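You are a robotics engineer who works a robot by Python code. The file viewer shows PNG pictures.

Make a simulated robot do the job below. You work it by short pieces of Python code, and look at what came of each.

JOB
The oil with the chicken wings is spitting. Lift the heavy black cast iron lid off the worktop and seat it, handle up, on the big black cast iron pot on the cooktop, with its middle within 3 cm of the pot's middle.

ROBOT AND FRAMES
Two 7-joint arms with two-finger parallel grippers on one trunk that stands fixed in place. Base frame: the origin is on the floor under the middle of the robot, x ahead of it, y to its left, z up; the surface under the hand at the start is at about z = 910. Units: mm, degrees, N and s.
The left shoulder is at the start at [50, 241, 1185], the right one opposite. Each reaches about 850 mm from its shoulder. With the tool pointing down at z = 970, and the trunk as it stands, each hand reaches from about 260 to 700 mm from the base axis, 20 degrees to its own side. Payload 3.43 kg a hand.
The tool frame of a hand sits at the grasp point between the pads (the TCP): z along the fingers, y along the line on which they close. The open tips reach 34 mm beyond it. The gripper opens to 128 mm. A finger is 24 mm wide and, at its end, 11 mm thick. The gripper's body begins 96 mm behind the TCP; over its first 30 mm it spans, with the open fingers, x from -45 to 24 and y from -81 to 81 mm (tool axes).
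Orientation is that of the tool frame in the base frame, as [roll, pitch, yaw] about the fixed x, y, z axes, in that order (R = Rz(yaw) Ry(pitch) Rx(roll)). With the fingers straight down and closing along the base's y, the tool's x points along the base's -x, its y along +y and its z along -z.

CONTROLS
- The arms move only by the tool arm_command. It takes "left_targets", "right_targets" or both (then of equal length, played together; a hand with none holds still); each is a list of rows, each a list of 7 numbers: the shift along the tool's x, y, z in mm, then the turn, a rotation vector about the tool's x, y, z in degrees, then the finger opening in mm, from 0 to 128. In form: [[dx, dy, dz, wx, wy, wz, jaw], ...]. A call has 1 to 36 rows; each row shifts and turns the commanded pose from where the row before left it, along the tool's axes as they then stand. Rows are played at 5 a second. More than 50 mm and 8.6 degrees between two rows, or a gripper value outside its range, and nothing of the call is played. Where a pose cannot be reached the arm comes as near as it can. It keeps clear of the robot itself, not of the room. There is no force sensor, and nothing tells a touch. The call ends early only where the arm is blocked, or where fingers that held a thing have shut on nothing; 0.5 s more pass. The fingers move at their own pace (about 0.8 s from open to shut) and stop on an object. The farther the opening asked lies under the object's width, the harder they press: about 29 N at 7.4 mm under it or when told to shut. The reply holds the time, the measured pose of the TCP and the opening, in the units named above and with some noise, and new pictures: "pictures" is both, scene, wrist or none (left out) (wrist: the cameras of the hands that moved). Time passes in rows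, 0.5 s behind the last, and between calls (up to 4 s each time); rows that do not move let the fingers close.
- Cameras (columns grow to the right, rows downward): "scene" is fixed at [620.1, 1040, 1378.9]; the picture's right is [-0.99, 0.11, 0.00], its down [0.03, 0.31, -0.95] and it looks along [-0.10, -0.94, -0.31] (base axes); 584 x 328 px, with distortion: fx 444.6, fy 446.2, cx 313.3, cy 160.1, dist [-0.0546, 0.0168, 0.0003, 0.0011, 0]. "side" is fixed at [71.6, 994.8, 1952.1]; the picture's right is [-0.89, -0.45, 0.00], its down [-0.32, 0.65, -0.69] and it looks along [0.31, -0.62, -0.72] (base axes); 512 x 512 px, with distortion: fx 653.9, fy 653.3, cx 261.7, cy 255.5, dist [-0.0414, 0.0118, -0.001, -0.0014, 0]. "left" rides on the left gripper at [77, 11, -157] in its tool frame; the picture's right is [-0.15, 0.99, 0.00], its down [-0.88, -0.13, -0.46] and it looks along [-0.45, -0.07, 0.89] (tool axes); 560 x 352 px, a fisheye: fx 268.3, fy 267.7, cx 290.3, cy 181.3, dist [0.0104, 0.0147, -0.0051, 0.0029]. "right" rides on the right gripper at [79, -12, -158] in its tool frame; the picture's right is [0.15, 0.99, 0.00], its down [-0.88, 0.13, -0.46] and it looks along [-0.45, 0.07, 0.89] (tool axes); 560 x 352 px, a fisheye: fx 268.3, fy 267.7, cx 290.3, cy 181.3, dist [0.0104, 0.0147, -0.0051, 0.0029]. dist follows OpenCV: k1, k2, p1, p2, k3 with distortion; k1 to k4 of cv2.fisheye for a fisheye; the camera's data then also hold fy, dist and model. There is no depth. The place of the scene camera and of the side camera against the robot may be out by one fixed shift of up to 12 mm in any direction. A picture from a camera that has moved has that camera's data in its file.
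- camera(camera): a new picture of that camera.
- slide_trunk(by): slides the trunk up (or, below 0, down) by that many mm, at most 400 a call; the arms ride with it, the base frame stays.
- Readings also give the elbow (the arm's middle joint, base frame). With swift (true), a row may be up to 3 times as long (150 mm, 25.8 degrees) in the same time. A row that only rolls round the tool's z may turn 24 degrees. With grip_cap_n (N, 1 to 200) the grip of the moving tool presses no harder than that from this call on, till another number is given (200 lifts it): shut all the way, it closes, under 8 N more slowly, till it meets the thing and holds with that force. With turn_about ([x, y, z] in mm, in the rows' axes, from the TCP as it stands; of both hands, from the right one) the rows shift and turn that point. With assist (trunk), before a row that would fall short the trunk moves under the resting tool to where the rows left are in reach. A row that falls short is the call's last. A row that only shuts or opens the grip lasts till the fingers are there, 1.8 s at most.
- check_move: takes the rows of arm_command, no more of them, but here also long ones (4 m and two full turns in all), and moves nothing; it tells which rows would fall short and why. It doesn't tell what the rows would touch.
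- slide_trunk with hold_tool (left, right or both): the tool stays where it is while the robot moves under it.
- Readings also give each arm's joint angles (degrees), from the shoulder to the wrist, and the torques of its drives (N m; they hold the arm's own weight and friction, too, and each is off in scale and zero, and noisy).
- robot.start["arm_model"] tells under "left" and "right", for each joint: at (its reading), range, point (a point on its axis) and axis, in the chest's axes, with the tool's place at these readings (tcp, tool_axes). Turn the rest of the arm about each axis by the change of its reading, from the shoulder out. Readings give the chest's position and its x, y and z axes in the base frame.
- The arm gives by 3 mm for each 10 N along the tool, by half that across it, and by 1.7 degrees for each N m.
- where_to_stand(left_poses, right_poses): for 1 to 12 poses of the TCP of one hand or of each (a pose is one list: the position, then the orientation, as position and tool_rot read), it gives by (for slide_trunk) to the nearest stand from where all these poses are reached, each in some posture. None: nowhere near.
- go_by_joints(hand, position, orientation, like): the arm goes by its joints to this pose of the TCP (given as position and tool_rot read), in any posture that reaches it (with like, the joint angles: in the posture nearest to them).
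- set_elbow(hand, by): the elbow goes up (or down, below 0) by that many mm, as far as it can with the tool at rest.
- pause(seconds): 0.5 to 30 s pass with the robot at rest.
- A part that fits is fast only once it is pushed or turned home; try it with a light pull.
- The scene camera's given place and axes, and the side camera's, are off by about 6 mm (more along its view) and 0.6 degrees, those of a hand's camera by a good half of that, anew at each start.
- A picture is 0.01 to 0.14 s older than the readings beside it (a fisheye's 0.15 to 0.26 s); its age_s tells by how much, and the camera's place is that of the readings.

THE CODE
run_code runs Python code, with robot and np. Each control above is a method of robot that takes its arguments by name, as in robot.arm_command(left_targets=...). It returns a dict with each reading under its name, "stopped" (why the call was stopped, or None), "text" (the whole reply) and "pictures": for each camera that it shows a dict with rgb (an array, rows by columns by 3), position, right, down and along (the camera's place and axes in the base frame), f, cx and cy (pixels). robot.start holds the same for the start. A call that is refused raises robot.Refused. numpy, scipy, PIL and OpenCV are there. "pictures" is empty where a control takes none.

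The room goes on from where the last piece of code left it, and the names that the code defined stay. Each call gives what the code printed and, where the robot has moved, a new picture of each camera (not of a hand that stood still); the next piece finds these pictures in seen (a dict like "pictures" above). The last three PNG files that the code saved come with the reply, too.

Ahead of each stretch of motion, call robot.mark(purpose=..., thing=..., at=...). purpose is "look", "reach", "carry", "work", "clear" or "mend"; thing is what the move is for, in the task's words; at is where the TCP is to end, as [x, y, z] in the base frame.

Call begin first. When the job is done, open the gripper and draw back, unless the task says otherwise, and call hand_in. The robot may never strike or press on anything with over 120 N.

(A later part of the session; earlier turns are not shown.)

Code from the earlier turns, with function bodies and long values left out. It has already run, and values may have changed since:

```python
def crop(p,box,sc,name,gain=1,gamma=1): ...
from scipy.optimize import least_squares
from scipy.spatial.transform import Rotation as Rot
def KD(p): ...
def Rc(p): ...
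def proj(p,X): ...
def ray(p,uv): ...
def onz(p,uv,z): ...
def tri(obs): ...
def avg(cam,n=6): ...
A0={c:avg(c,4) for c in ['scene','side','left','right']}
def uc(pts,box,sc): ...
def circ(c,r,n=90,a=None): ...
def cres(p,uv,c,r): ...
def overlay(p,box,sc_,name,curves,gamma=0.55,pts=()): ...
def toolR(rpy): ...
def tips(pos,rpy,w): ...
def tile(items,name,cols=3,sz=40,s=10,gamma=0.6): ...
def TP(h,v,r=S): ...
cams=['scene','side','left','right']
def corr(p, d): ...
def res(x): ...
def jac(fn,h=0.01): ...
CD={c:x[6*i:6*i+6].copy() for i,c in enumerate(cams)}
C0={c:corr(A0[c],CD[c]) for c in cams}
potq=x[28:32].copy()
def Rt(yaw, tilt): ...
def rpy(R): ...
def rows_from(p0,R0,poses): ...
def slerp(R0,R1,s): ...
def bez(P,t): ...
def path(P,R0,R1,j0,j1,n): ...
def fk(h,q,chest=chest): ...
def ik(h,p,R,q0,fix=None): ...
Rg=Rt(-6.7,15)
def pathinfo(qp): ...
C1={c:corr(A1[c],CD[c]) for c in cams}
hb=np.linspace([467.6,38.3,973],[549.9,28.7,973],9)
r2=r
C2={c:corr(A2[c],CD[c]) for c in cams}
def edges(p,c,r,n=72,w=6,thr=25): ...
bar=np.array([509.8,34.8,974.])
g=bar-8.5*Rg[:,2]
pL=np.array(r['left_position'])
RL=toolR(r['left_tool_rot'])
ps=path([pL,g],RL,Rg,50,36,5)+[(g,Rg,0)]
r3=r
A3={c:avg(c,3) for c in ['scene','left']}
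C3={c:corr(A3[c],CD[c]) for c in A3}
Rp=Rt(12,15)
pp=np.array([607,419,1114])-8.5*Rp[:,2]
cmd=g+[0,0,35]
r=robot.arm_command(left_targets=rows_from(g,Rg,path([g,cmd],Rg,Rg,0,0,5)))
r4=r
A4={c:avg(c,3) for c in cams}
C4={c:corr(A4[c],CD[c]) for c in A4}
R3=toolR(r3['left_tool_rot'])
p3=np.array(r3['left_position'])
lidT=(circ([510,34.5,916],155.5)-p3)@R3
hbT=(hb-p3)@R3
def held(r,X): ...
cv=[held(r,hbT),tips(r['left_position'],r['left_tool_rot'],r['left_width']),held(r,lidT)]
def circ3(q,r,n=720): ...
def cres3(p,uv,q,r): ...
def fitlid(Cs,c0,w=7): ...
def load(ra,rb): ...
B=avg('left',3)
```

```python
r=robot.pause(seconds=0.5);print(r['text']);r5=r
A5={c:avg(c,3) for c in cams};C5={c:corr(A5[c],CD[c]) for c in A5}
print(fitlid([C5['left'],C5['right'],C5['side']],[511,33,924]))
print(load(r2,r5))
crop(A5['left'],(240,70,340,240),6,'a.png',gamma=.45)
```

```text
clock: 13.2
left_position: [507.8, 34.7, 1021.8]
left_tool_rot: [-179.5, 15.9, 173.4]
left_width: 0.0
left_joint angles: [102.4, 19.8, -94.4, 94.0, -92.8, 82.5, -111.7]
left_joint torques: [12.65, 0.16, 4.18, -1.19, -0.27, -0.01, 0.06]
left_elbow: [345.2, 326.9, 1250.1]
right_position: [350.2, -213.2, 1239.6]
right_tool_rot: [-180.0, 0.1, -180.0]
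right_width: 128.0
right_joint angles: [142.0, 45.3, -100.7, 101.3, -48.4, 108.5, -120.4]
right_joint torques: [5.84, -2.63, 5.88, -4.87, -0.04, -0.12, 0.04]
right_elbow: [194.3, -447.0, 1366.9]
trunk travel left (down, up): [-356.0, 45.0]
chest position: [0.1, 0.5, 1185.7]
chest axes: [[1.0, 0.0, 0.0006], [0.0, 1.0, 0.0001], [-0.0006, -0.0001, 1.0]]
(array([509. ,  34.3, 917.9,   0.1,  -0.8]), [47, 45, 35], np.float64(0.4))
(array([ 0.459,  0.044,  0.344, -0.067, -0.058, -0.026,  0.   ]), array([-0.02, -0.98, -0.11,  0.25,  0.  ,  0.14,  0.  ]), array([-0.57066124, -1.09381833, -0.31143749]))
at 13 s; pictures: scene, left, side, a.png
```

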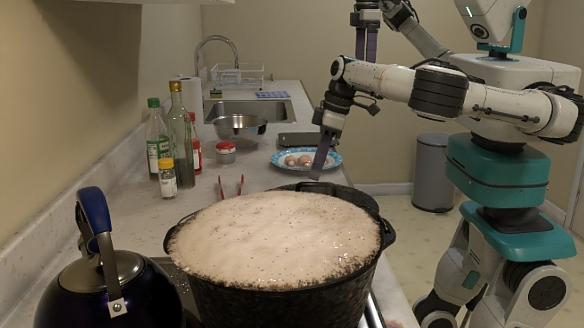

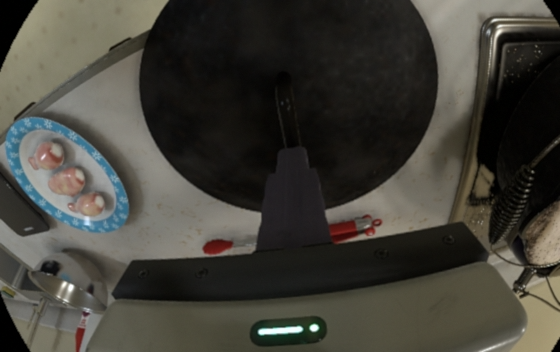

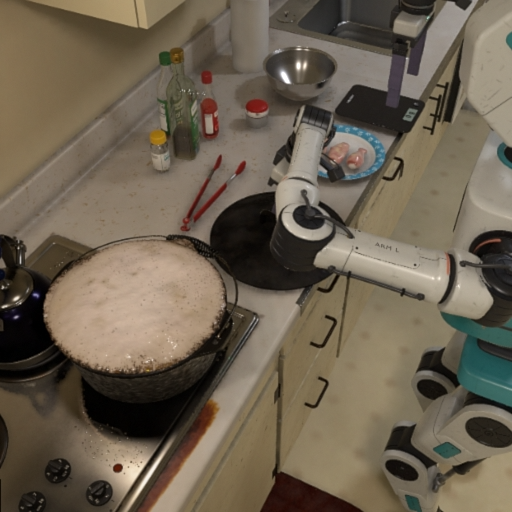

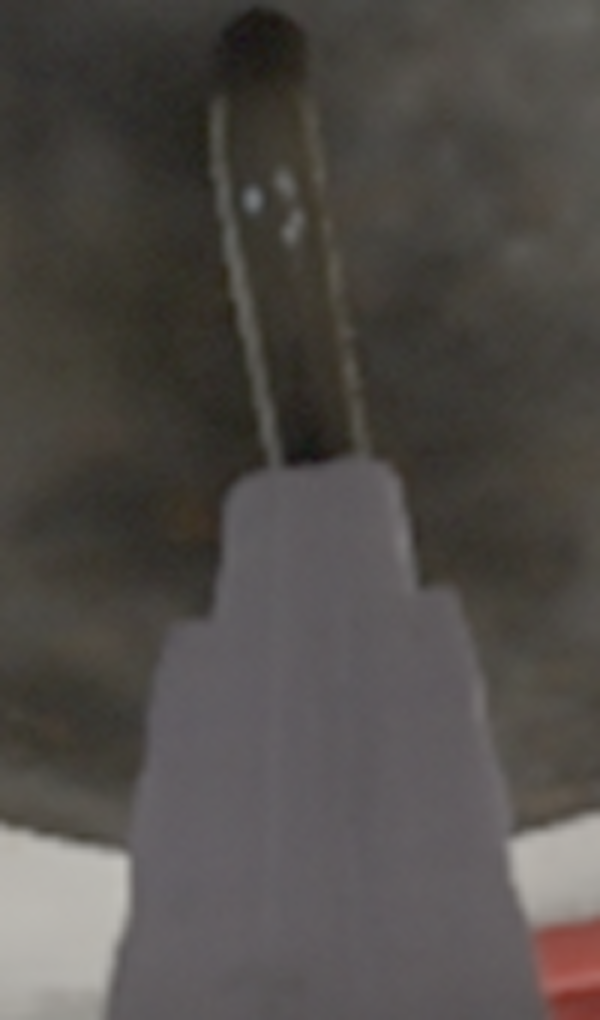

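```python
def intool(p,r):
    q=dict(p);R=toolR(r['left_tool_rot']);q['position']=R.T@(p['position']-np.array(r['left_position']))
    for k in('right','down','along'):q[k]=R.T@p[k]
    return q
ct=intool(C5['left'],r5);print(ct['position'])
print('body corners',onz(ct,[(132,260),(468,222),(113,297),(487,250)],-96).round(1))
print('finger step',onz(ct,uc([(155,625),(455,590)],(240,70),6),4).round(1),'base',onz(ct,[(256,251),(331,243)],-50).round(1))
crop(A5['scene'],(280,40,420,210),6,'a.png',gamma=.7)
crop(A0['side'],(310,70,420,290),5,'b.png',gamma=.7)
def Rs(yaw,th,ph):
    y,th,ph=np.radians([yaw,th,ph]);b=np.array([np.cos(y),np.sin(y),0]);h=np.array([-np.sin(y),np.cos(y),0]);Z=np.array([0,0,1.])
    u=np.sin(th)*h+np.cos(th)*Z;n=-np.cos(th)*h+np.sin(th)*Z
    z=-(np.cos(ph)*u-np.sin(ph)*b);yy=-n
    return np.c_[np.cross(yy,z),yy,z]
def box(xs,ys,zs,n=7): return np.array([[a,b,c] for a in np.linspace(*xs,n) for b in np.linspace(*ys,n) for c in np.linspace(*zs,n)])
def dome(X,c=(509.5,34.7)):
    r_=np.hypot(X[:,0]-c[0],X[:,1]-c[1]);return np.where(r_<157,942.5-22.5*(r_/155)**2,910)
bar=np.array([509.5,34.7,974])
for th in (50,55,60,65,70):
  for ph in (20,30):
    for L in (20,25):
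        R=Rs(-6.7,th,ph);p=bar-(34-L)*R[:,2]
        o=[]
        for Bx in (box((-11,11),(6.5,17.5),(4,34)),box((-12,12),(6.5,24),(-96,4)),box((-45,24),(-81,81),(-126,-96))):
            X=p+Bx@R.T;o.append((X[:,2]-dome(X)).min())
        w=p-236*R[:,2]
        print(th,ph,L,np.round(o,1),'wrist',w.round(),round(np.hypot(w[0]-606,w[1]-419)))
print('coil',tri([(C1['left'],uc((826,595),(140,30),3.5)),(C0['side'],uc((835,125),(30,220),5)),(C2['left'],np.array([506,203.]))]))
```

```text
[  81.04331549    9.29904411 -161.49493559]
body corners [[ 23.3 -61.3 -96. ]
 [ 22.5  64.3 -96. ]
 [ -0.6 -88.3 -96. ]
 [  4.9  78.9 -96. ]]
finger step [[  5.9 -19.2   4. ]
 [  5.1  15.1   4. ]] base [[-15.4 -24.5 -50. ]
 [-15.8  17.1 -50. ]]
50 20 20 [ 3.6 17.1 48.6] wrist [ 446.  223. 1125.] 253
50 20 25 [ 0.7 13.9 44.6] wrist [ 447.  220. 1122.] 255
50 30 20 [ 3.5 15.3 40.9] wrist [ 405.  214. 1113.] 287
50 30 25 [ 0.7 12.4 37.1] wrist [ 407.  210. 1110.] 288
55 20 20 [ 4.3 15.4 37.6] wrist [ 447.  236. 1109.] 243
55 20 25 [ 1.7 12.5 33.8] wrist [ 448.  232. 1106.] 245
55 30 20 [ 4.1 13.8 30.6] wrist [ 406.  225. 1098.] 278
55 30 25 [ 1.7 11.2 27. ] wrist [ 408.  222. 1096.] 280
60 20 20 [ 5.2 13.8 26.5] wrist [ 448.  247. 1091.] 234
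60 20 25 [ 2.9 11.3 23. ] wrist [ 450.  242. 1089.] 236
60 30 20 [ 5.  12.5 20.2] wrist [ 407.  236. 1082.] 271
60 30 25 [ 3.  10.1 16.9] wrist [ 409.  231. 1080.] 272
65 20 20 [ 6.3 12.4 15.3] wrist [ 449.  256. 1073.] 226
65 20 25 [ 4.4 10.3 12.2] wrist [ 451.  252. 1071.] 228
65 30 20 [ 6.2 11.2  9.9] wrist [ 408.  244. 1065.] 264
65 30 25 [4.5 9.3 7. ] wrist [ 410.  240. 1064.] 265
70 20 20 [ 7.6 11.1  4.2] wrist [ 450.  264. 1054.] 220
70 20 25 [6.1 9.4 1.4] wrist [ 452.  259. 1053.] 222
70 30 20 [ 7.5 10.2 -0.2] wrist [ 409.  251. 1048.] 259
70 30 25 [ 6.1  8.6 -2.9] wrist [ 411.  247. 1047.] 260
coil (array([ 595.813653  ,  234.40716882, 1030.67005952]), [array([-1. , -0.1]), array([0.4, 1.6]), array([0.8, 3.1])])
at 13 s; pictures: a.png, b.png
```

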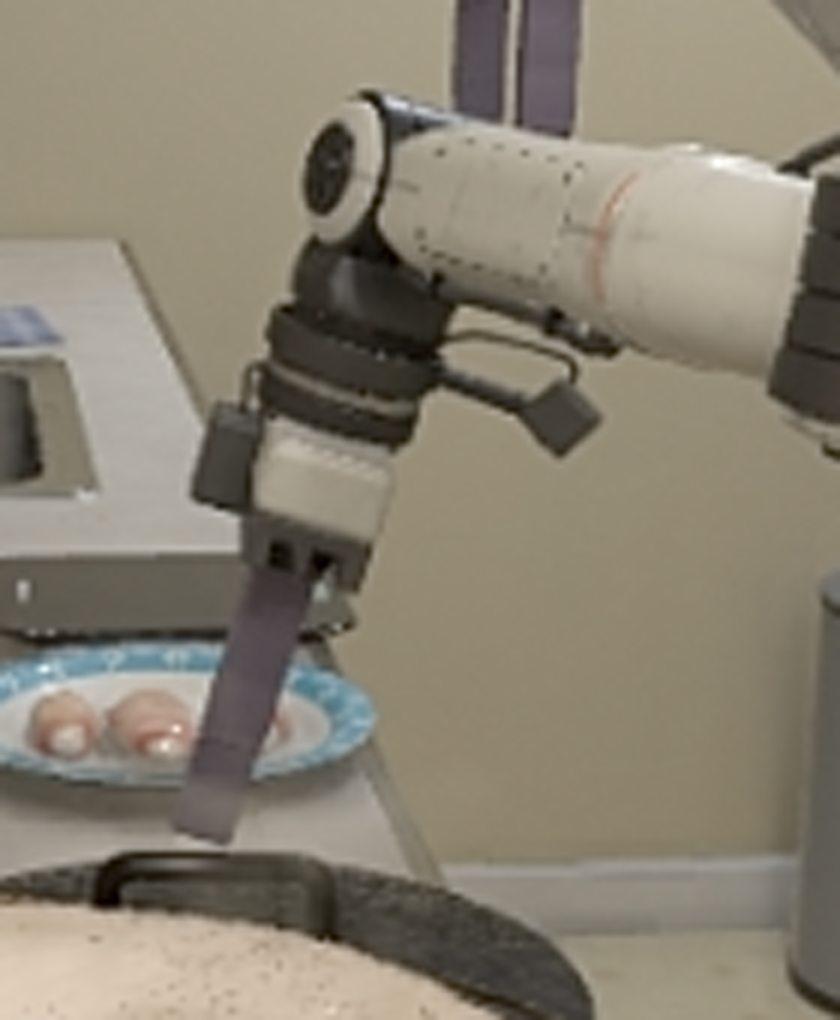

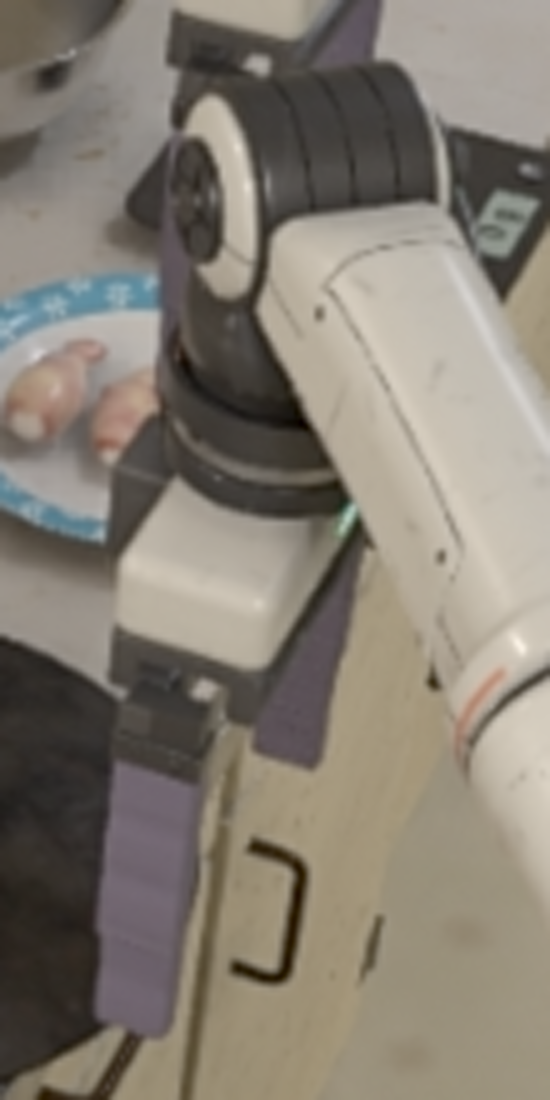

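```python
TH,PH,L=67,35,22
Rq=Rs(-6.7,TH,PH);nq=-Rq[:,1]
gq=bar-(34-L)*Rq[:,2]          # TCP when shut on the bar
JO=28;ins=gq+nq*((JO-13)/2-3)  # lower pad 3 mm under the bar
preq=ins-42*Rq[:,2]
pL=np.array(r['left_position']);RL=toolR(r['left_tool_rot'])
t0=pL+34*RL[:,2];t1=preq+34*Rq[:,2]
ps=[(p-34*R[:,2],R,JO) for p,R,j in path([t0,t1+[0,6,22],t1],RL,Rq,0,JO,15)]
print(t0,t1,rpy(Rq))
bdir=np.array([np.cos(np.radians(-6.7)),np.sin(np.radians(-6.7)),0])
def sim(ps,q):
    for p,R,j in ps:
        q,er=ik('left',p,R,q);pts=fk('left',q)[2]
        X=p+np.vstack([box((-11,11),(j/2,j/2+11),(4,34)),box((-11,11),(-j/2-11,-j/2),(4,34))])@R.T
        D=X-bar;db=np.linalg.norm(D-np.outer(D@bdir,bdir),axis=1).min()-6.7
        print(p.round(),q.round(),round(er,1),'elb',pts[3].round(),'wr',pts[5].round(),'bar',db.round(1),'dome',(X[:,2]-dome(X)).min().round(1))
    return q
q=sim(ps+[(ins,Rq,JO)],np.array(r['left_joint angles']))
Rp=Rs(20,TH,PH);pp=np.array([607,419,1114])-(34-L)*Rp[:,2]
rest=[(gq+[0,0,95],Rq,0),(gq+[0,0,190],Rq,0)]+path([gq+[0,0,190],pp+[0,0,50]],Rq,Rp,0,0,5)+[(pp,Rp,0),(pp-100*Rp[:,2],Rp,JO)]
sim(rest,q)
rows=rows_from(pL,RL,ps+[(ins,Rq,JO)]+rest);print(np.linalg.norm(np.array(rows)[:,3:6],axis=1).round(1))
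print(robot.check_move(left_targets=rows)['text'])
```

```text
[517.01842888  33.33470975 989.10204056] [499.66114609  49.26978709 984.54363589] [-109.17304438   12.95079355 -153.89642091]
[ 508.   35. 1022.] [ 102.   20.  -94.   95.  -93.   82. -112.] 0.0 elb [ 339.  330. 1248.] wr [ 443.   48. 1249.] bar 11.5 dome 43.7
[ 507.   37. 1022.] [ 102.   22.  -94.   96.  -93.   81. -111.] 0.0 elb [ 337.  340. 1245.] wr [ 441.   58. 1248.] bar 11.8 dome 43.4
[ 505.   40. 1023.] [ 101.   25.  -93.   99.  -94.   78. -110.] 0.0 elb [ 332.  355. 1240.] wr [ 438.   74. 1247.] bar 12.4 dome 42.8
[ 504.   45. 1024.] [ 100.   30.  -91.  102.  -94.   74. -109.] 0.0 elb [ 324.  376. 1232.] wr [ 433.   96. 1243.] bar 13.1 dome 42.0
[ 501.   50. 1024.] [  98.   34.  -90.  106.  -95.   70. -108.] 0.0 elb [ 313.  399. 1221.] wr [ 427.  121. 1236.] bar 13.9 dome 40.9
[ 499.   55. 1024.] [  95.   40.  -89.  110.  -96.   64. -107.] 0.0 elb [ 299.  423. 1209.] wr [ 419.  148. 1226.] bar 14.7 dome 39.7
[ 496.   61. 1023.] [  92.   45.  -88.  113.  -97.   57. -106.] 0.0 elb [ 281.  446. 1194.] wr [ 411.  176. 1211.] bar 15.3 dome 38.4
[ 492.   67. 1021.] [  88.   51.  -87.  116.  -98.   50. -106.] 0.0 elb [ 261.  467. 1180.] wr [ 402.  202. 1193.] bar 15.7 dome 36.6
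[ 489.   71. 1018.] [  84.   55.  -86.  119.  -99.   41. -106.] 0.0 elb [ 241.  483. 1167.] wr [ 393.  224. 1170.] bar 15.1 dome 33.7
[ 486.   75. 1012.] [  80.   59.  -86.  120. -100.   33. -107.] 0.0 elb [ 224.  495. 1155.] wr [ 386.  242. 1145.] bar 13.1 dome 29.3
[ 485.   76. 1007.] [  76.   61.  -86.  121. -101.   25. -108.] 0.0 elb [ 211.  502. 1146.] wr [ 380.  254. 1121.] bar 10.8 dome 25.0
[ 484.   77. 1002.] [  73.   62.  -87.  120. -100.   18. -110.] 0.0 elb [ 203.  505. 1138.] wr [ 375.  262. 1100.] bar 9.0 dome 21.6
[484.  77. 998.] [  70.   63.  -87.  120.  -99.   13. -112.] 0.0 elb [ 199.  507. 1133.] wr [ 372.  266. 1084.] bar 7.9 dome 19.2
[483.  77. 996.] [  69.   63.  -88.  120.  -96.   10. -114.] 0.0 elb [ 196.  508. 1130.] wr [ 370.  269. 1074.] bar 7.3 dome 17.7
[483.  77. 995.] [  69.   63.  -88.  120.  -95.    9. -116.] 0.0 elb [ 196.  508. 1129.] wr [ 370.  270. 1071.] bar 7.1 dome 17.2
[504.  43. 982.] [  62.   55.  -81.  114. -110.   13. -104.] 0.0 elb [ 222.  482. 1096.] wr [ 390.  235. 1058.] bar 2.8 dome 3.3
[ 504.   44. 1073.] [  72.   57.  -76.  119. -102.   23. -100.] 0.0 elb [ 227.  489. 1131.] wr [ 390.  237. 1148.] bar 70.8 dome 107.2
[ 504.   44. 1168.] [ 83.  56. -70. 118. -92.  33. -98.] 0.0 elb [ 238.  485. 1167.] wr [ 390.  237. 1243.] bar 164.6 dome 202.2
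[ 513.   81. 1168.] [  81.   61.  -68.  118.  -87.   33. -103.] 0.0 elb [ 216.  501. 1167.] wr [ 391.  268. 1243.] bar 164.8 dome 202.3
[ 536.  176. 1168.] [  77.   71.  -64.  114.  -74.   34. -118.] 0.0 elb [ 164.  528. 1168.] wr [ 393.  348. 1243.] bar 200.7 dome 215.5
[ 565.  294. 1168.] [  74.   79.  -61.  104.  -60.   37. -134.] 0.0 elb [ 123.  541. 1173.] wr [ 399.  443. 1243.] bar 288.4 dome 234.4
[ 588.  389. 1168.] [  72.   81.  -59.   91.  -53.   41. -145.] 0.0 elb [ 114.  543. 1174.] wr [ 406.  518. 1243.] bar 374.0 dome 234.4
[ 597.  425. 1168.] [  72.   80.  -58.   85.  -52.   43. -148.] 0.0 elb [ 117.  543. 1174.] wr [ 409.  546. 1243.] bar 408.4 dome 234.4
[ 597.  425. 1118.] [  65.   82.  -60.   86.  -44.   37. -157.] 0.0 elb [ 110.  544. 1167.] wr [ 409.  546. 1193.] bar 389.9 dome 184.4
[ 518.  476. 1150.] [  68.   97.  -63.   91.  -30.   44. -166.] 0.0 elb [  34.  550. 1201.] wr [ 330.  597. 1225.] bar 440.2 dome 203.5
[0.8 2.2 3.6 4.8 5.8 6.6 7.  7.2 7.  6.6 5.8 4.8 3.6 2.2 0.8 0.  0.  0.  2.5 6.7 8.3 6.7 2.5 0.  0. ]
every row is in reach
at 13 s; pictures: scene, side
```

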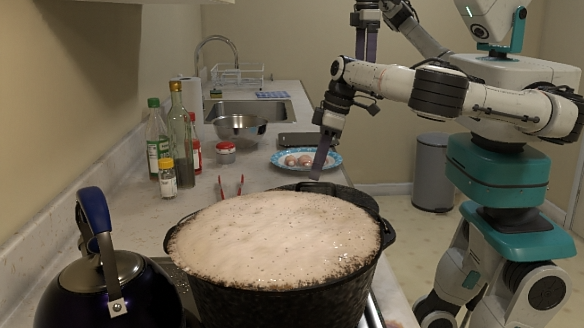

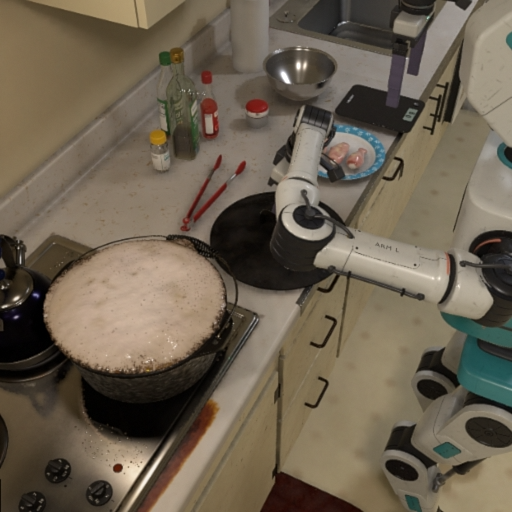

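```python
robot.mark(purpose='mend',thing='handle of the cast iron lid: grip anew with one finger under the bar',at=ins.tolist())
r=robot.arm_command(left_targets=rows_from(pL,RL,ps));print(preq,r['text']);r6=r
A6={c:avg(c,4) for c in cams};C6={c:corr(A6[c],CD[c]) for c in A6}
hb=np.array([bar+bdir*s for s in np.linspace(-36,36,9)])
legs=np.array([bar+bdir*s+[0,0,z] for s in(-45,45) for z in (-10,-18,-26,-33.5)])
dm=np.array([bar+bdir*s+[0,0,-31.5] for s in np.linspace(-30,30,7)])
cv=[np.vstack([hb,legs]),tips(r['left_position'],r['left_tool_rot'],r['left_width']),circ([509,34.5,917.5],155.5),dm]
overlay(C6['left'],(200,60,380,240),6,'a.png',cv,gamma=.45)
overlay(C6['scene'],(280,150,400,230),9,'b.png',cv,gamma=.5)
overlay(C6['side'],(240,180,340,270),10,'c.png',cv,gamma=.5)
```

```text
[483.28383414  77.00710472 995.42595478] clock: 16.5
left_position: [483.0, 77.8, 990.6]
left_tool_rot: [-109.7, 12.7, -153.8]
left_width: 28.0
left_joint angles: [68.2, 63.3, -88.0, 119.8, -99.6, 9.2, -111.6]
left_joint torques: [9.52, 2.13, 4.41, 2.21, 0.07, -0.93, -0.02]
left_elbow: [197.6, 512.0, 1129.1]
right_position: [350.8, -214.4, 1238.4]
right_tool_rot: [-180.0, 0.0, -180.0]
right_width: 128.0
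right_joint angles: [142.1, 45.2, -100.6, 101.1, -48.4, 108.6, -120.4]
right_joint torques: [6.33, -3.07, 6.24, -5.06, 0.07, -0.03, 0.0]
right_elbow: [196.6, -447.4, 1364.0]
left joints allow a turn about the tool's z of: [130.0, -290.0]
trunk travel left (down, up): [-356.0, 45.0]
chest position: [0.7, -0.7, 1185.8]
chest axes: [[1.0, 0.0, -0.0001], [0.0, 1.0, 0.0], [0.0001, 0.0, 1.0]]
at 16 s; pictures: scene, left, side, a.png, b.png, c.png
```

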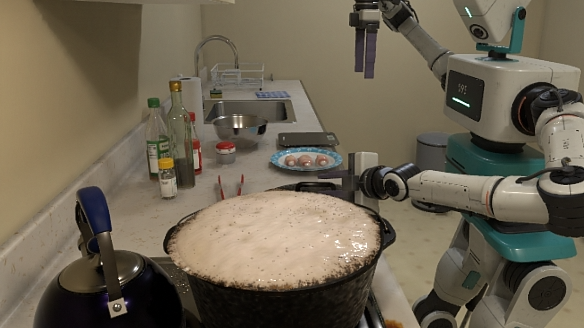

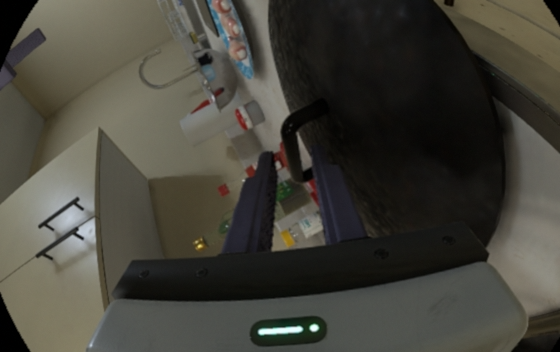

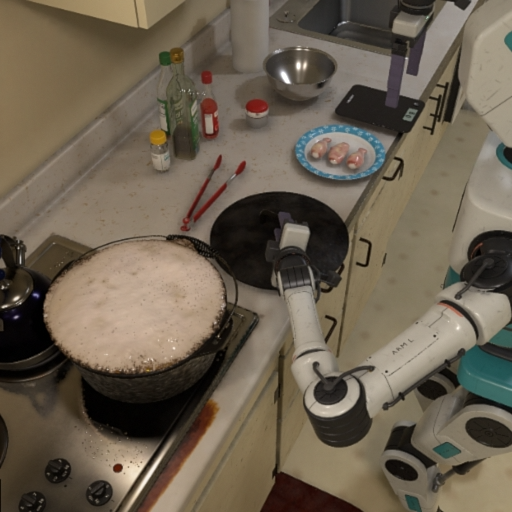

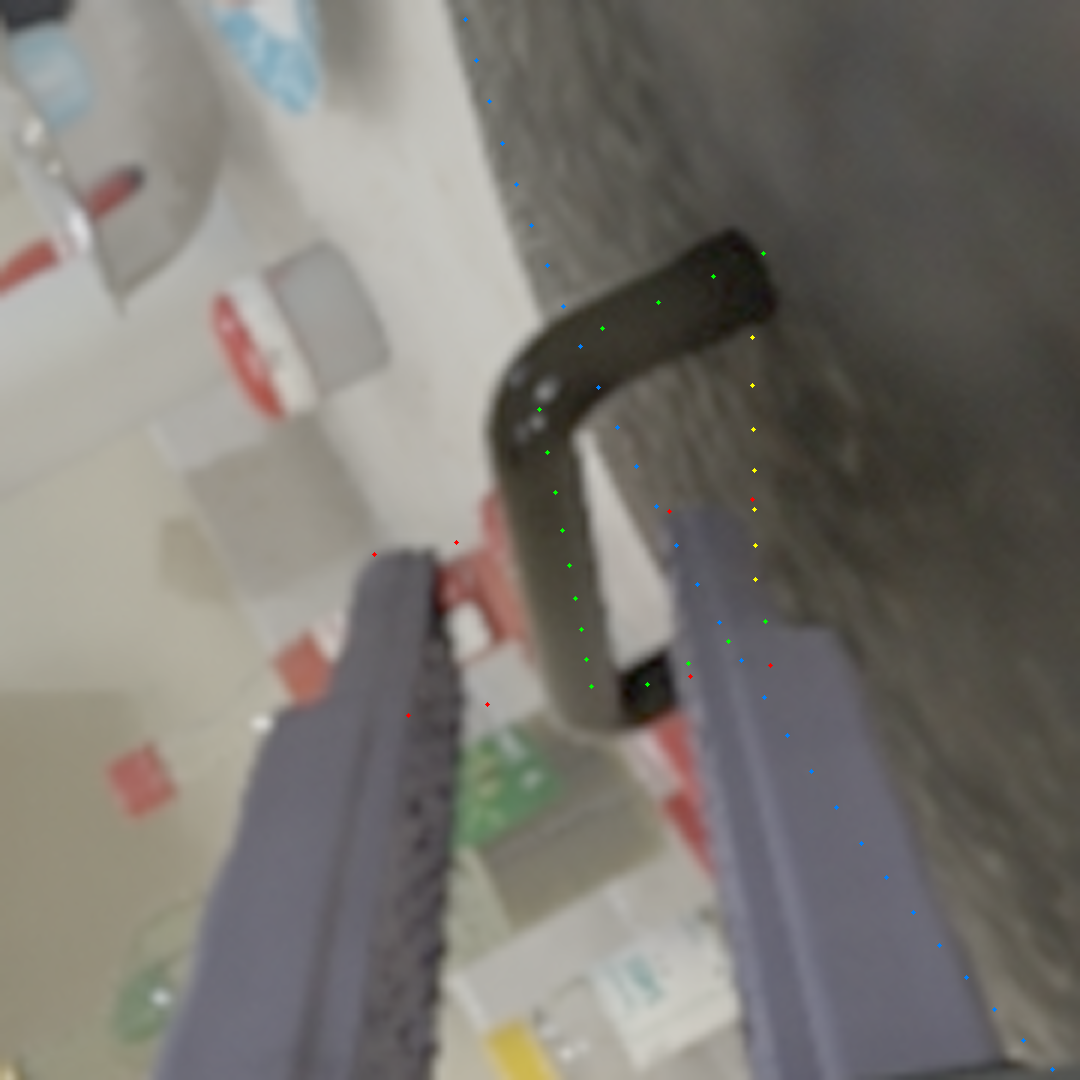

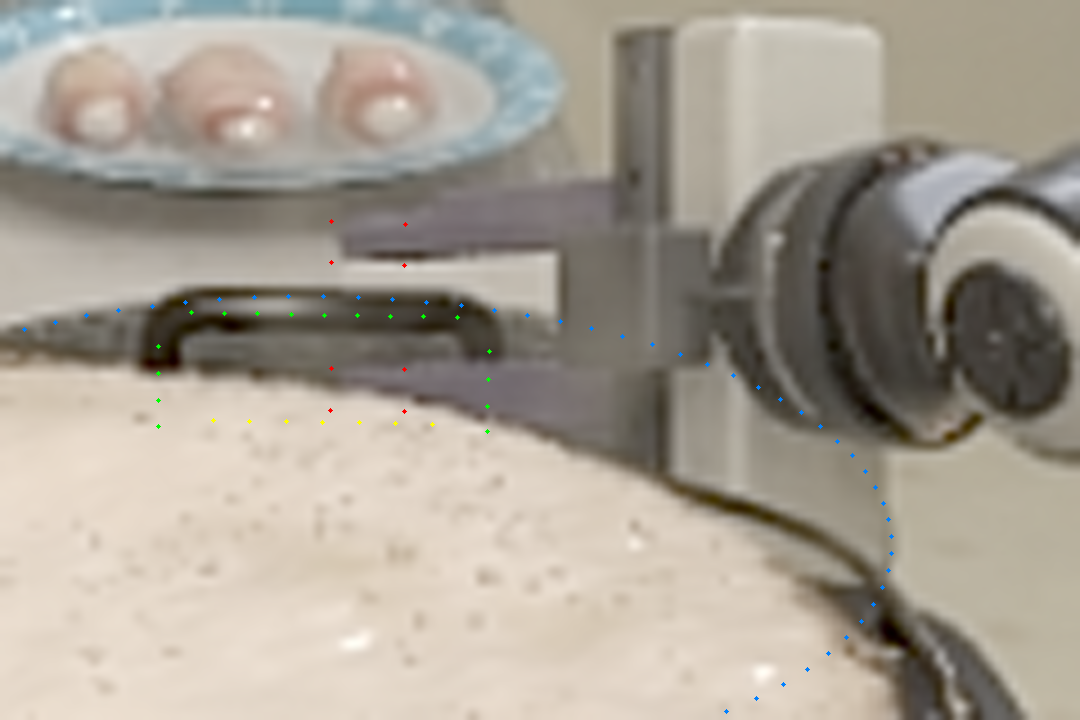

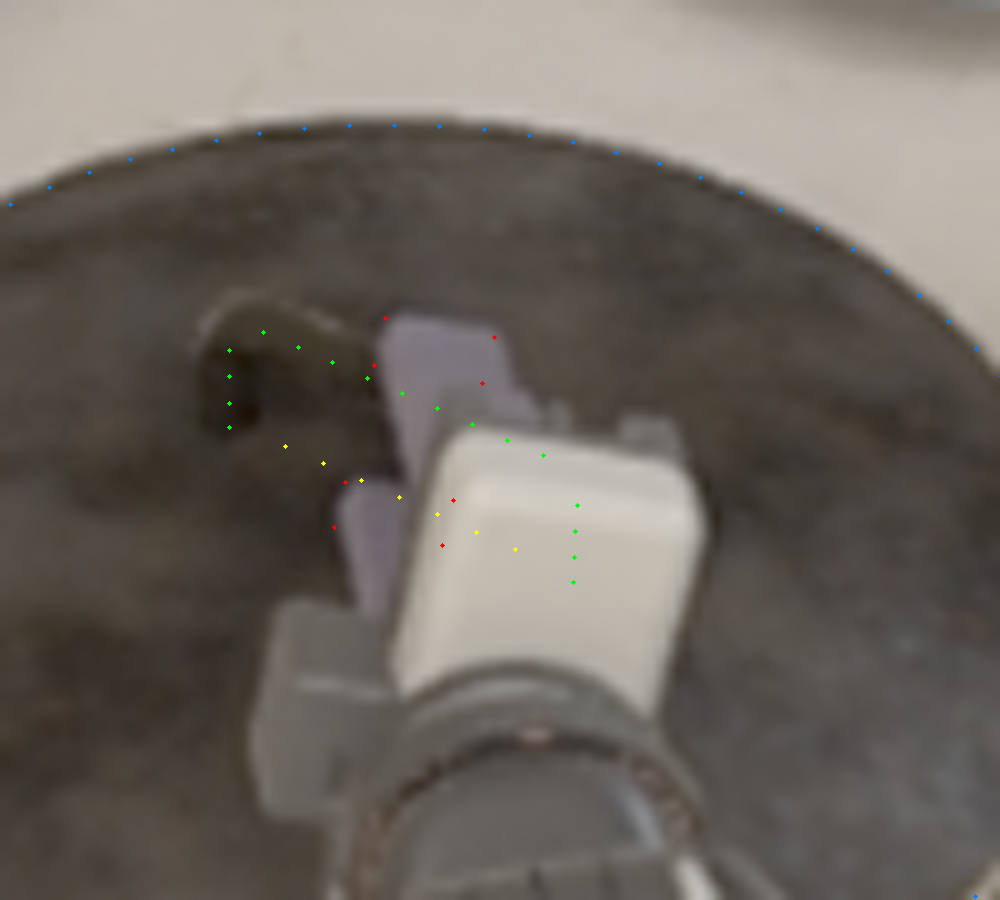

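```python
rows=[[0,-1.8,3,0,0,0,JO],[0,-2.7,8,0,0,0,JO],[0,-1.2,11,0,0,0,JO],[0,0,10,0,0,0,JO],[0,0,7,0,0,0,JO],[0,0,3.5,0,0,0,JO],[0,0,0,0,0,0,0]]
r=robot.arm_command(left_targets=rows);print(ins,gq,r['text']);r7=r
A7={c:avg(c,4) for c in cams};C7={c:corr(A7[c],CD[c]) for c in A7}
print(fitlid([C7['right'],C7['side']],[509,34,918]),load(r6,r7))
crop(A7['left'],(200,60,380,240),6,'a.png',gamma=.45)
crop(A7['side'],(240,180,340,270),10,'c.png',gamma=.5)
```

```text
[503.51463125  42.74335942 981.98309027] [503.71977225  44.48964151 977.84081843] clock: 18.8
left_position: [500.8, 40.7, 976.9]
left_tool_rot: [-109.8, 13.3, -154.0]
left_width: 12.8
left_joint angles: [61.3, 54.6, -81.0, 115.2, -115.9, 13.2, -99.0]
left_joint torques: [15.38, 0.11, 9.23, 6.31, 0.29, -3.97, 0.72]
left_elbow: [221.8, 482.4, 1094.7]
right_position: [351.6, -214.1, 1238.8]
right_tool_rot: [-180.0, 0.0, -180.0]
right_width: 128.0
right_joint angles: [142.1, 45.2, -100.6, 101.0, -48.3, 108.7, -120.5]
right_joint torques: [6.39, -3.06, 6.27, -5.15, 0.07, -0.04, 0.0]
right_elbow: [196.6, -447.4, 1364.0]
left joints allow a turn about the tool's z of: [130.0, -310.0]
trunk travel left (down, up): [-356.0, 45.0]
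chest position: [-0.4, -0.4, 1185.4]
chest axes: [[1.0, 0.0, -0.0008], [0.0, 1.0, -0.0001], [0.0008, 0.0001, 1.0]]
(array([510.3,  32. , 917. ,  -0.8,  -0.5]), [37, 57], np.float64(0.22)) (array([ 0.45 , -0.096,  0.468,  0.185, -0.004, -0.222, -0.   ]), array([ 5.86, -2.02,  4.82,  4.1 ,  0.22, -3.04,  0.74]), array([-3.98332432, -0.11515269, 13.53268602]))
at 19 s; pictures: scene, left, side, a.png, c.png
```

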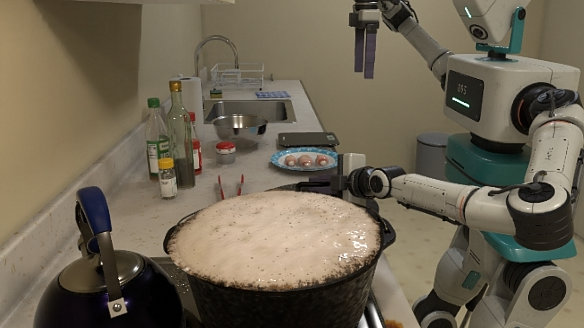

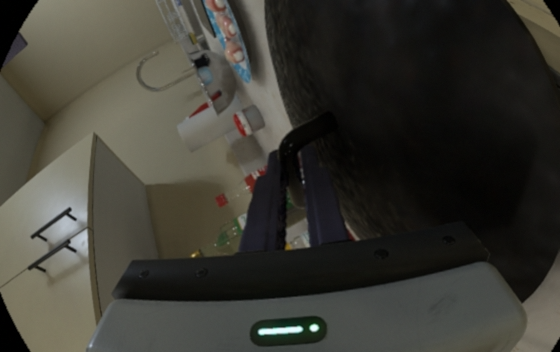

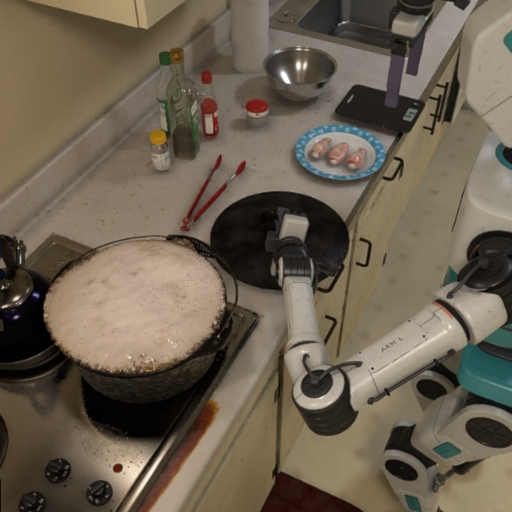

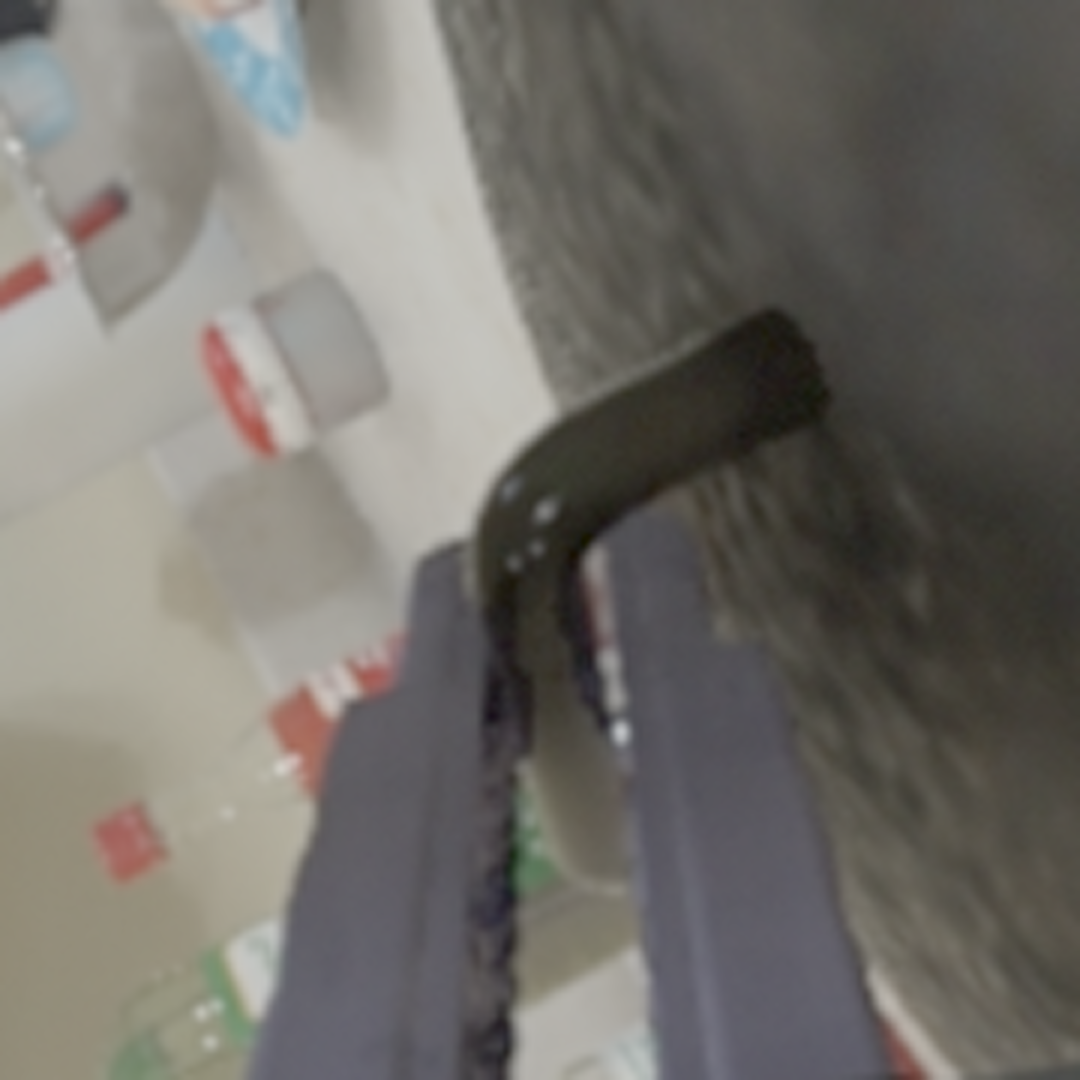

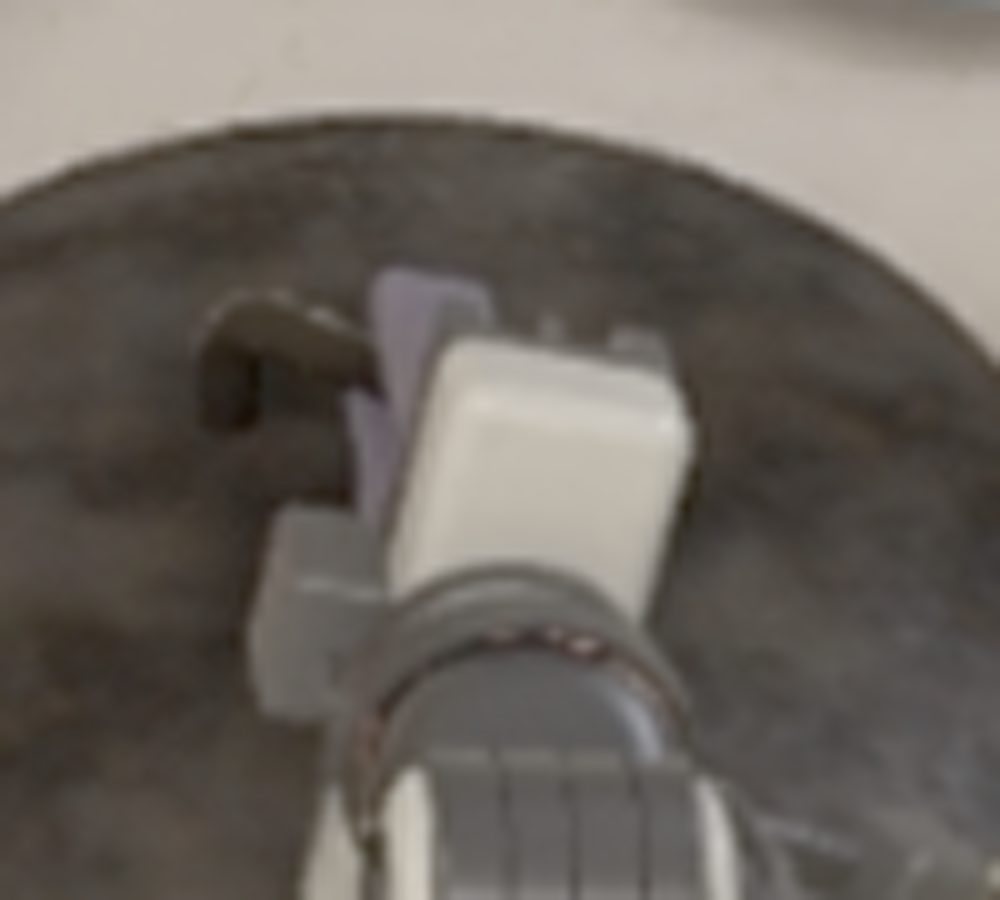

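```python
Rp=Rs(32,TH,PH);pp=np.array([607,419,1114])-(34-L)*Rp[:,2]
robot.mark(purpose='carry',thing='cast iron lid onto the big cast iron pot',at=pp.tolist())
pL=np.array(r['left_position']);RL=toolR(r['left_tool_rot'])
r=robot.arm_command(left_targets=rows_from(pL,RL,path([pL,pL+[0,0,30]],RL,RL,0,0,5)));print(r['text']);r8=r
A8={c:avg(c,4) for c in cams};C8={c:corr(A8[c],CD[c]) for c in A8}
print(fitlid([C8['right'],C8['side'],C8['scene']],[509,34,944],w=9),load(r6,r8))
crop(A8['left'],(200,60,380,240),6,'a.png',gamma=.45)
crop(A8['scene'],(240,130,420,230),6,'b.png',gamma=.5)
```

```text
clock: 21.1
left_position: [502.8, 41.7, 1011.9]
left_tool_rot: [-110.7, 12.0, -154.0]
left_width: 12.6
left_joint angles: [67.0, 55.5, -80.3, 117.6, -111.3, 17.9, -97.1]
left_joint torques: [21.57, 0.23, 13.11, 6.31, -0.23, -6.79, -0.09]
left_elbow: [228.2, 484.5, 1111.3]
right_position: [353.8, -214.5, 1239.5]
right_tool_rot: [-180.0, -0.1, 179.9]
right_width: 128.0
right_joint angles: [142.1, 45.2, -100.6, 101.0, -48.3, 108.7, -120.5]
right_joint torques: [6.52, -3.2, 6.51, -5.65, 0.14, 0.07, -0.1]
right_elbow: [196.6, -447.4, 1364.0]
left joints allow a turn about the tool's z of: [130.0, -320.0]
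trunk travel left (down, up): [-356.0, 45.0]
chest position: [2.3, 0.6, 1185.3]
chest axes: [[1.0, 0.0, -0.0022], [0.0, 1.0, -0.0001], [0.0022, 0.0001, 1.0]]
(array([509.4,  31. , 951.4,  -0.2,   1.4]), [30, 53, 5], np.float64(0.26)) (array([ 0.451, -0.078,  0.476,  0.14 , -0.007, -0.22 , -0.   ]), array([12.05, -1.9 ,  8.7 ,  4.1 , -0.3 , -5.86, -0.07]), array([-2.28021763,  0.4475729 , 23.50825162]))
at 21 s; pictures: scene, left, side, a.png, b.png
```

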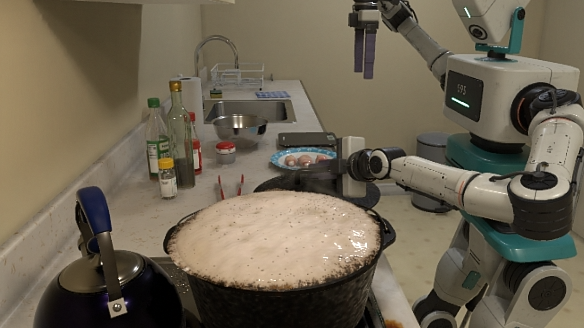

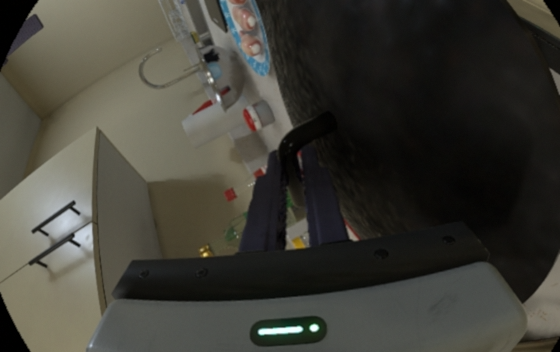

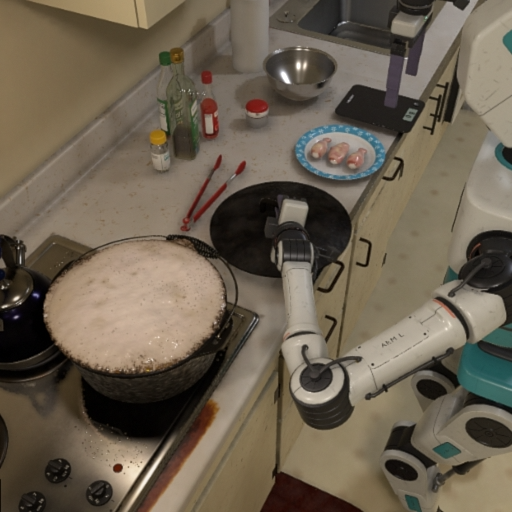

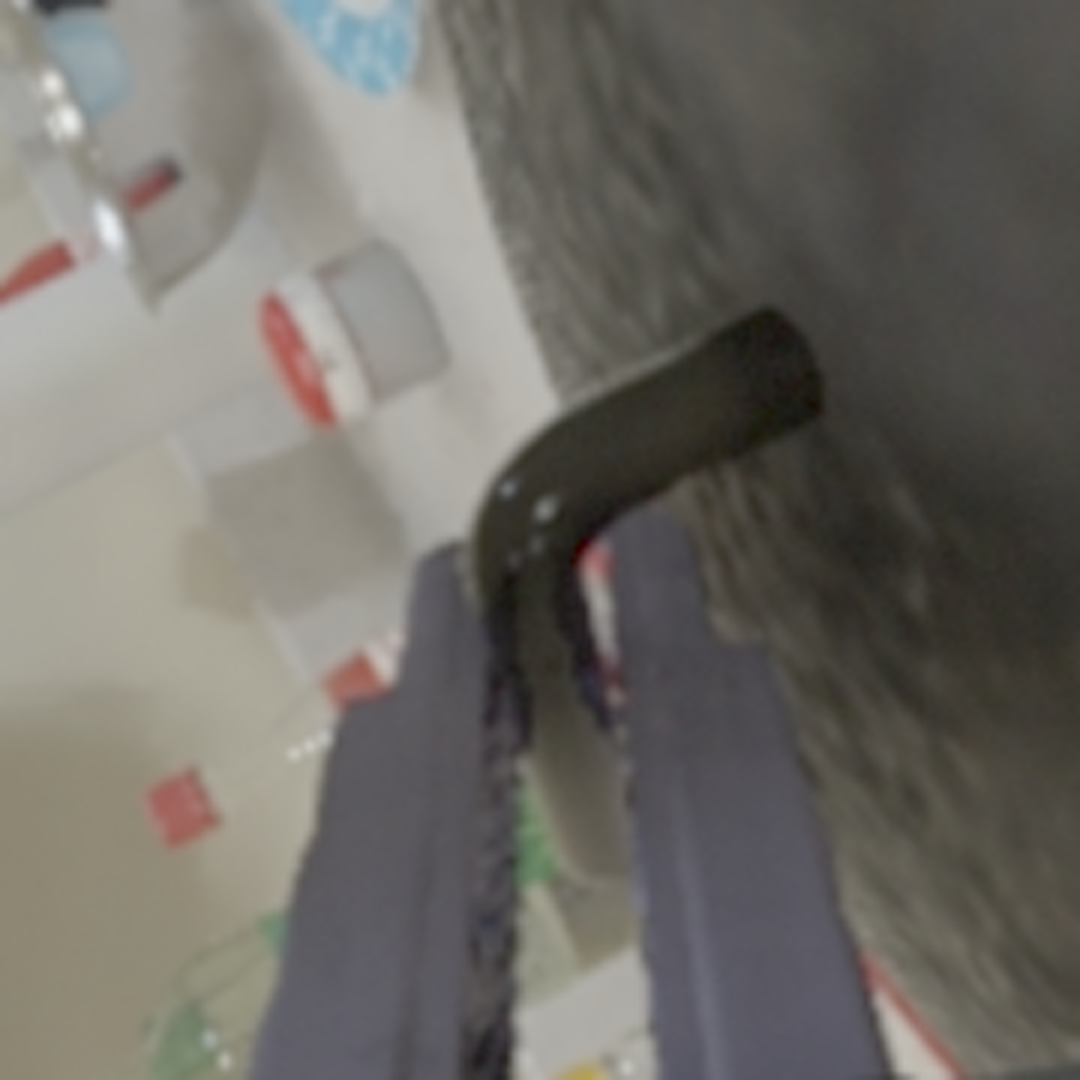

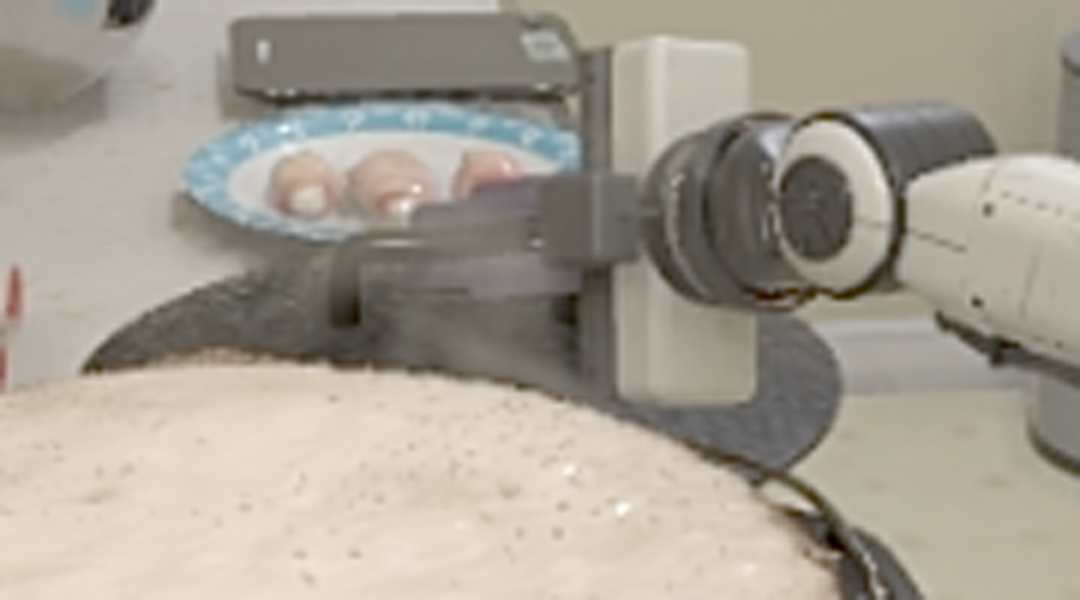

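```python
pL=np.array(r['left_position']);RL=toolR(r['left_tool_rot'])
c0=np.array([509.6,31.3,951.4]);cT=RL.T@(c0-pL)
Rp=Rot.from_euler('z',36,degrees=True).as_matrix()@Rot.from_rotvec([0.2,-1.2,0],degrees=True).as_matrix()@RL
c1=np.array([606.5,419.5,1092])
cp=path([c0,[505,15,1140],[510,35,1135],[590,350,1125],c1],RL,Rp,0,0,23)
ps=[(c-R@cT,R,0) for c,R,j in cp]
print([(round(np.hypot(c[0]-606,c[1]-419)),round(c[2])) for c,R,j in cp])
sim(ps[3::4]+ps[-1:],np.array(r['left_joint angles']))
rows=rows_from(pL,RL,ps)
c=robot.check_move(left_targets=rows+rows_from(ps[-1][0],Rp,[(ps[-1][0]-[0,0,38],Rp,0),(ps[-1][0]-[0,0,30]-60*Rp[:,2],Rp,28)]));print(c['text'])
ok=all(c_[2]>1085 or np.hypot(c_[0]-606,c_[1]-419)>365 for c_,R,j in cp)
if 'short' not in c['text'] and ok:
    r=robot.arm_command(left_targets=rows);print(ps[-1][0],r['text']);r9=r
    A9={c:avg(c,4) for c in cams};C9={c:corr(A9[c],CD[c]) for c in A9}
    cn=held(r,cT);print(cn)
    cv=[circ(potq[:3],potq[3]),circ(cn,155.5)]
    crop(A9['left'],(200,60,380,240),4,'a.png',gamma=.45)
    overlay(C9['scene'],(150,130,420,328),5,'b.png',cv)
    overlay(C9['side'],(20,200,270,420),5,'c.png',cv)
```

```text
[(400, 954), (400, 961), (401, 973), (402, 990), (403, 1011), (402, 1036), (396, 1064), (380, 1090), (352, 1107), (318, 1117), (282, 1121), (245, 1122), (209, 1122), (174, 1120), (141, 1117), (110, 1114), (82, 1111), (57, 1107), (37, 1103), (20, 1099), (9, 1096), (2, 1093), (1, 1092)]
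[ 501.   39. 1051.] [  68.   55.  -75.  121. -117.   25.  -87.] 0.0 elb [ 229.  484. 1118.] wr [ 380.  224. 1132.] bar 50.7 dome 84.6
[ 505.   60. 1150.] [  79.   57.  -68.  125. -115.   39.  -75.] 0.0 elb [ 232.  489. 1157.] wr [ 362.  228. 1232.] bar 145.4 dome 183.7
[ 537.  188. 1182.] [ 80.  72. -63. 120. -96.  38. -91.] 0.0 elb [ 160.  530. 1175.] wr [ 367.  331. 1264.] bar 220.9 dome 233.3
[ 568.  317. 1175.] [  77.   82.  -62.  109.  -80.   34. -111.] 0.0 elb [ 110.  544. 1180.] wr [ 378.  431. 1255.] bar 315.1 dome 240.5
[ 589.  403. 1159.] [  74.   84.  -63.   99.  -71.   33. -124.] 0.0 elb [  97.  547. 1180.] wr [ 387.  495. 1239.] bar 387.0 dome 225.4
[ 594.  423. 1152.] [  73.   85.  -63.   96.  -69.   32. -127.] 0.0 elb [  96.  547. 1180.] wr [ 390.  510. 1232.] bar 403.5 dome 218.3
every row is in reach
[ 593.98559422  423.00206867 1152.38025475] clock: 25.9
left_position: [592.6, 424.7, 1147.3]
left_tool_rot: [-110.1, 12.5, -118.1]
left_width: 12.6
left_joint angles: [66.7, 85.8, -57.7, 97.2, -67.1, 31.3, -127.8]
left_joint torques: [20.4, 6.04, 14.56, 0.42, 1.07, -6.32, -0.12]
left_elbow: [90.3, 548.2, 1180.4]
right_position: [353.3, -210.6, 1238.7]
right_tool_rot: [-179.9, -0.1, -180.0]
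right_width: 128.0
right_joint angles: [142.0, 45.3, -100.7, 101.3, -48.4, 108.5, -120.4]
right_joint torques: [6.47, -3.17, 6.39, -5.22, 0.05, -0.01, -0.03]
right_elbow: [197.1, -448.4, 1369.1]
left joints allow a turn about the tool's z of: [40.0, -300.0]
trunk travel left (down, up): [-356.0, 45.0]
chest position: [2.7, 1.6, 1186.0]
chest axes: [[1.0, 0.0, -0.0026], [0.0, 1.0, -0.0019], [0.0026, 0.0019, 1.0]]
[ 604.99074585  420.41013954 1086.94507879]
at 26 s; pictures: scene, left, side, a.png, b.png, c.png
```

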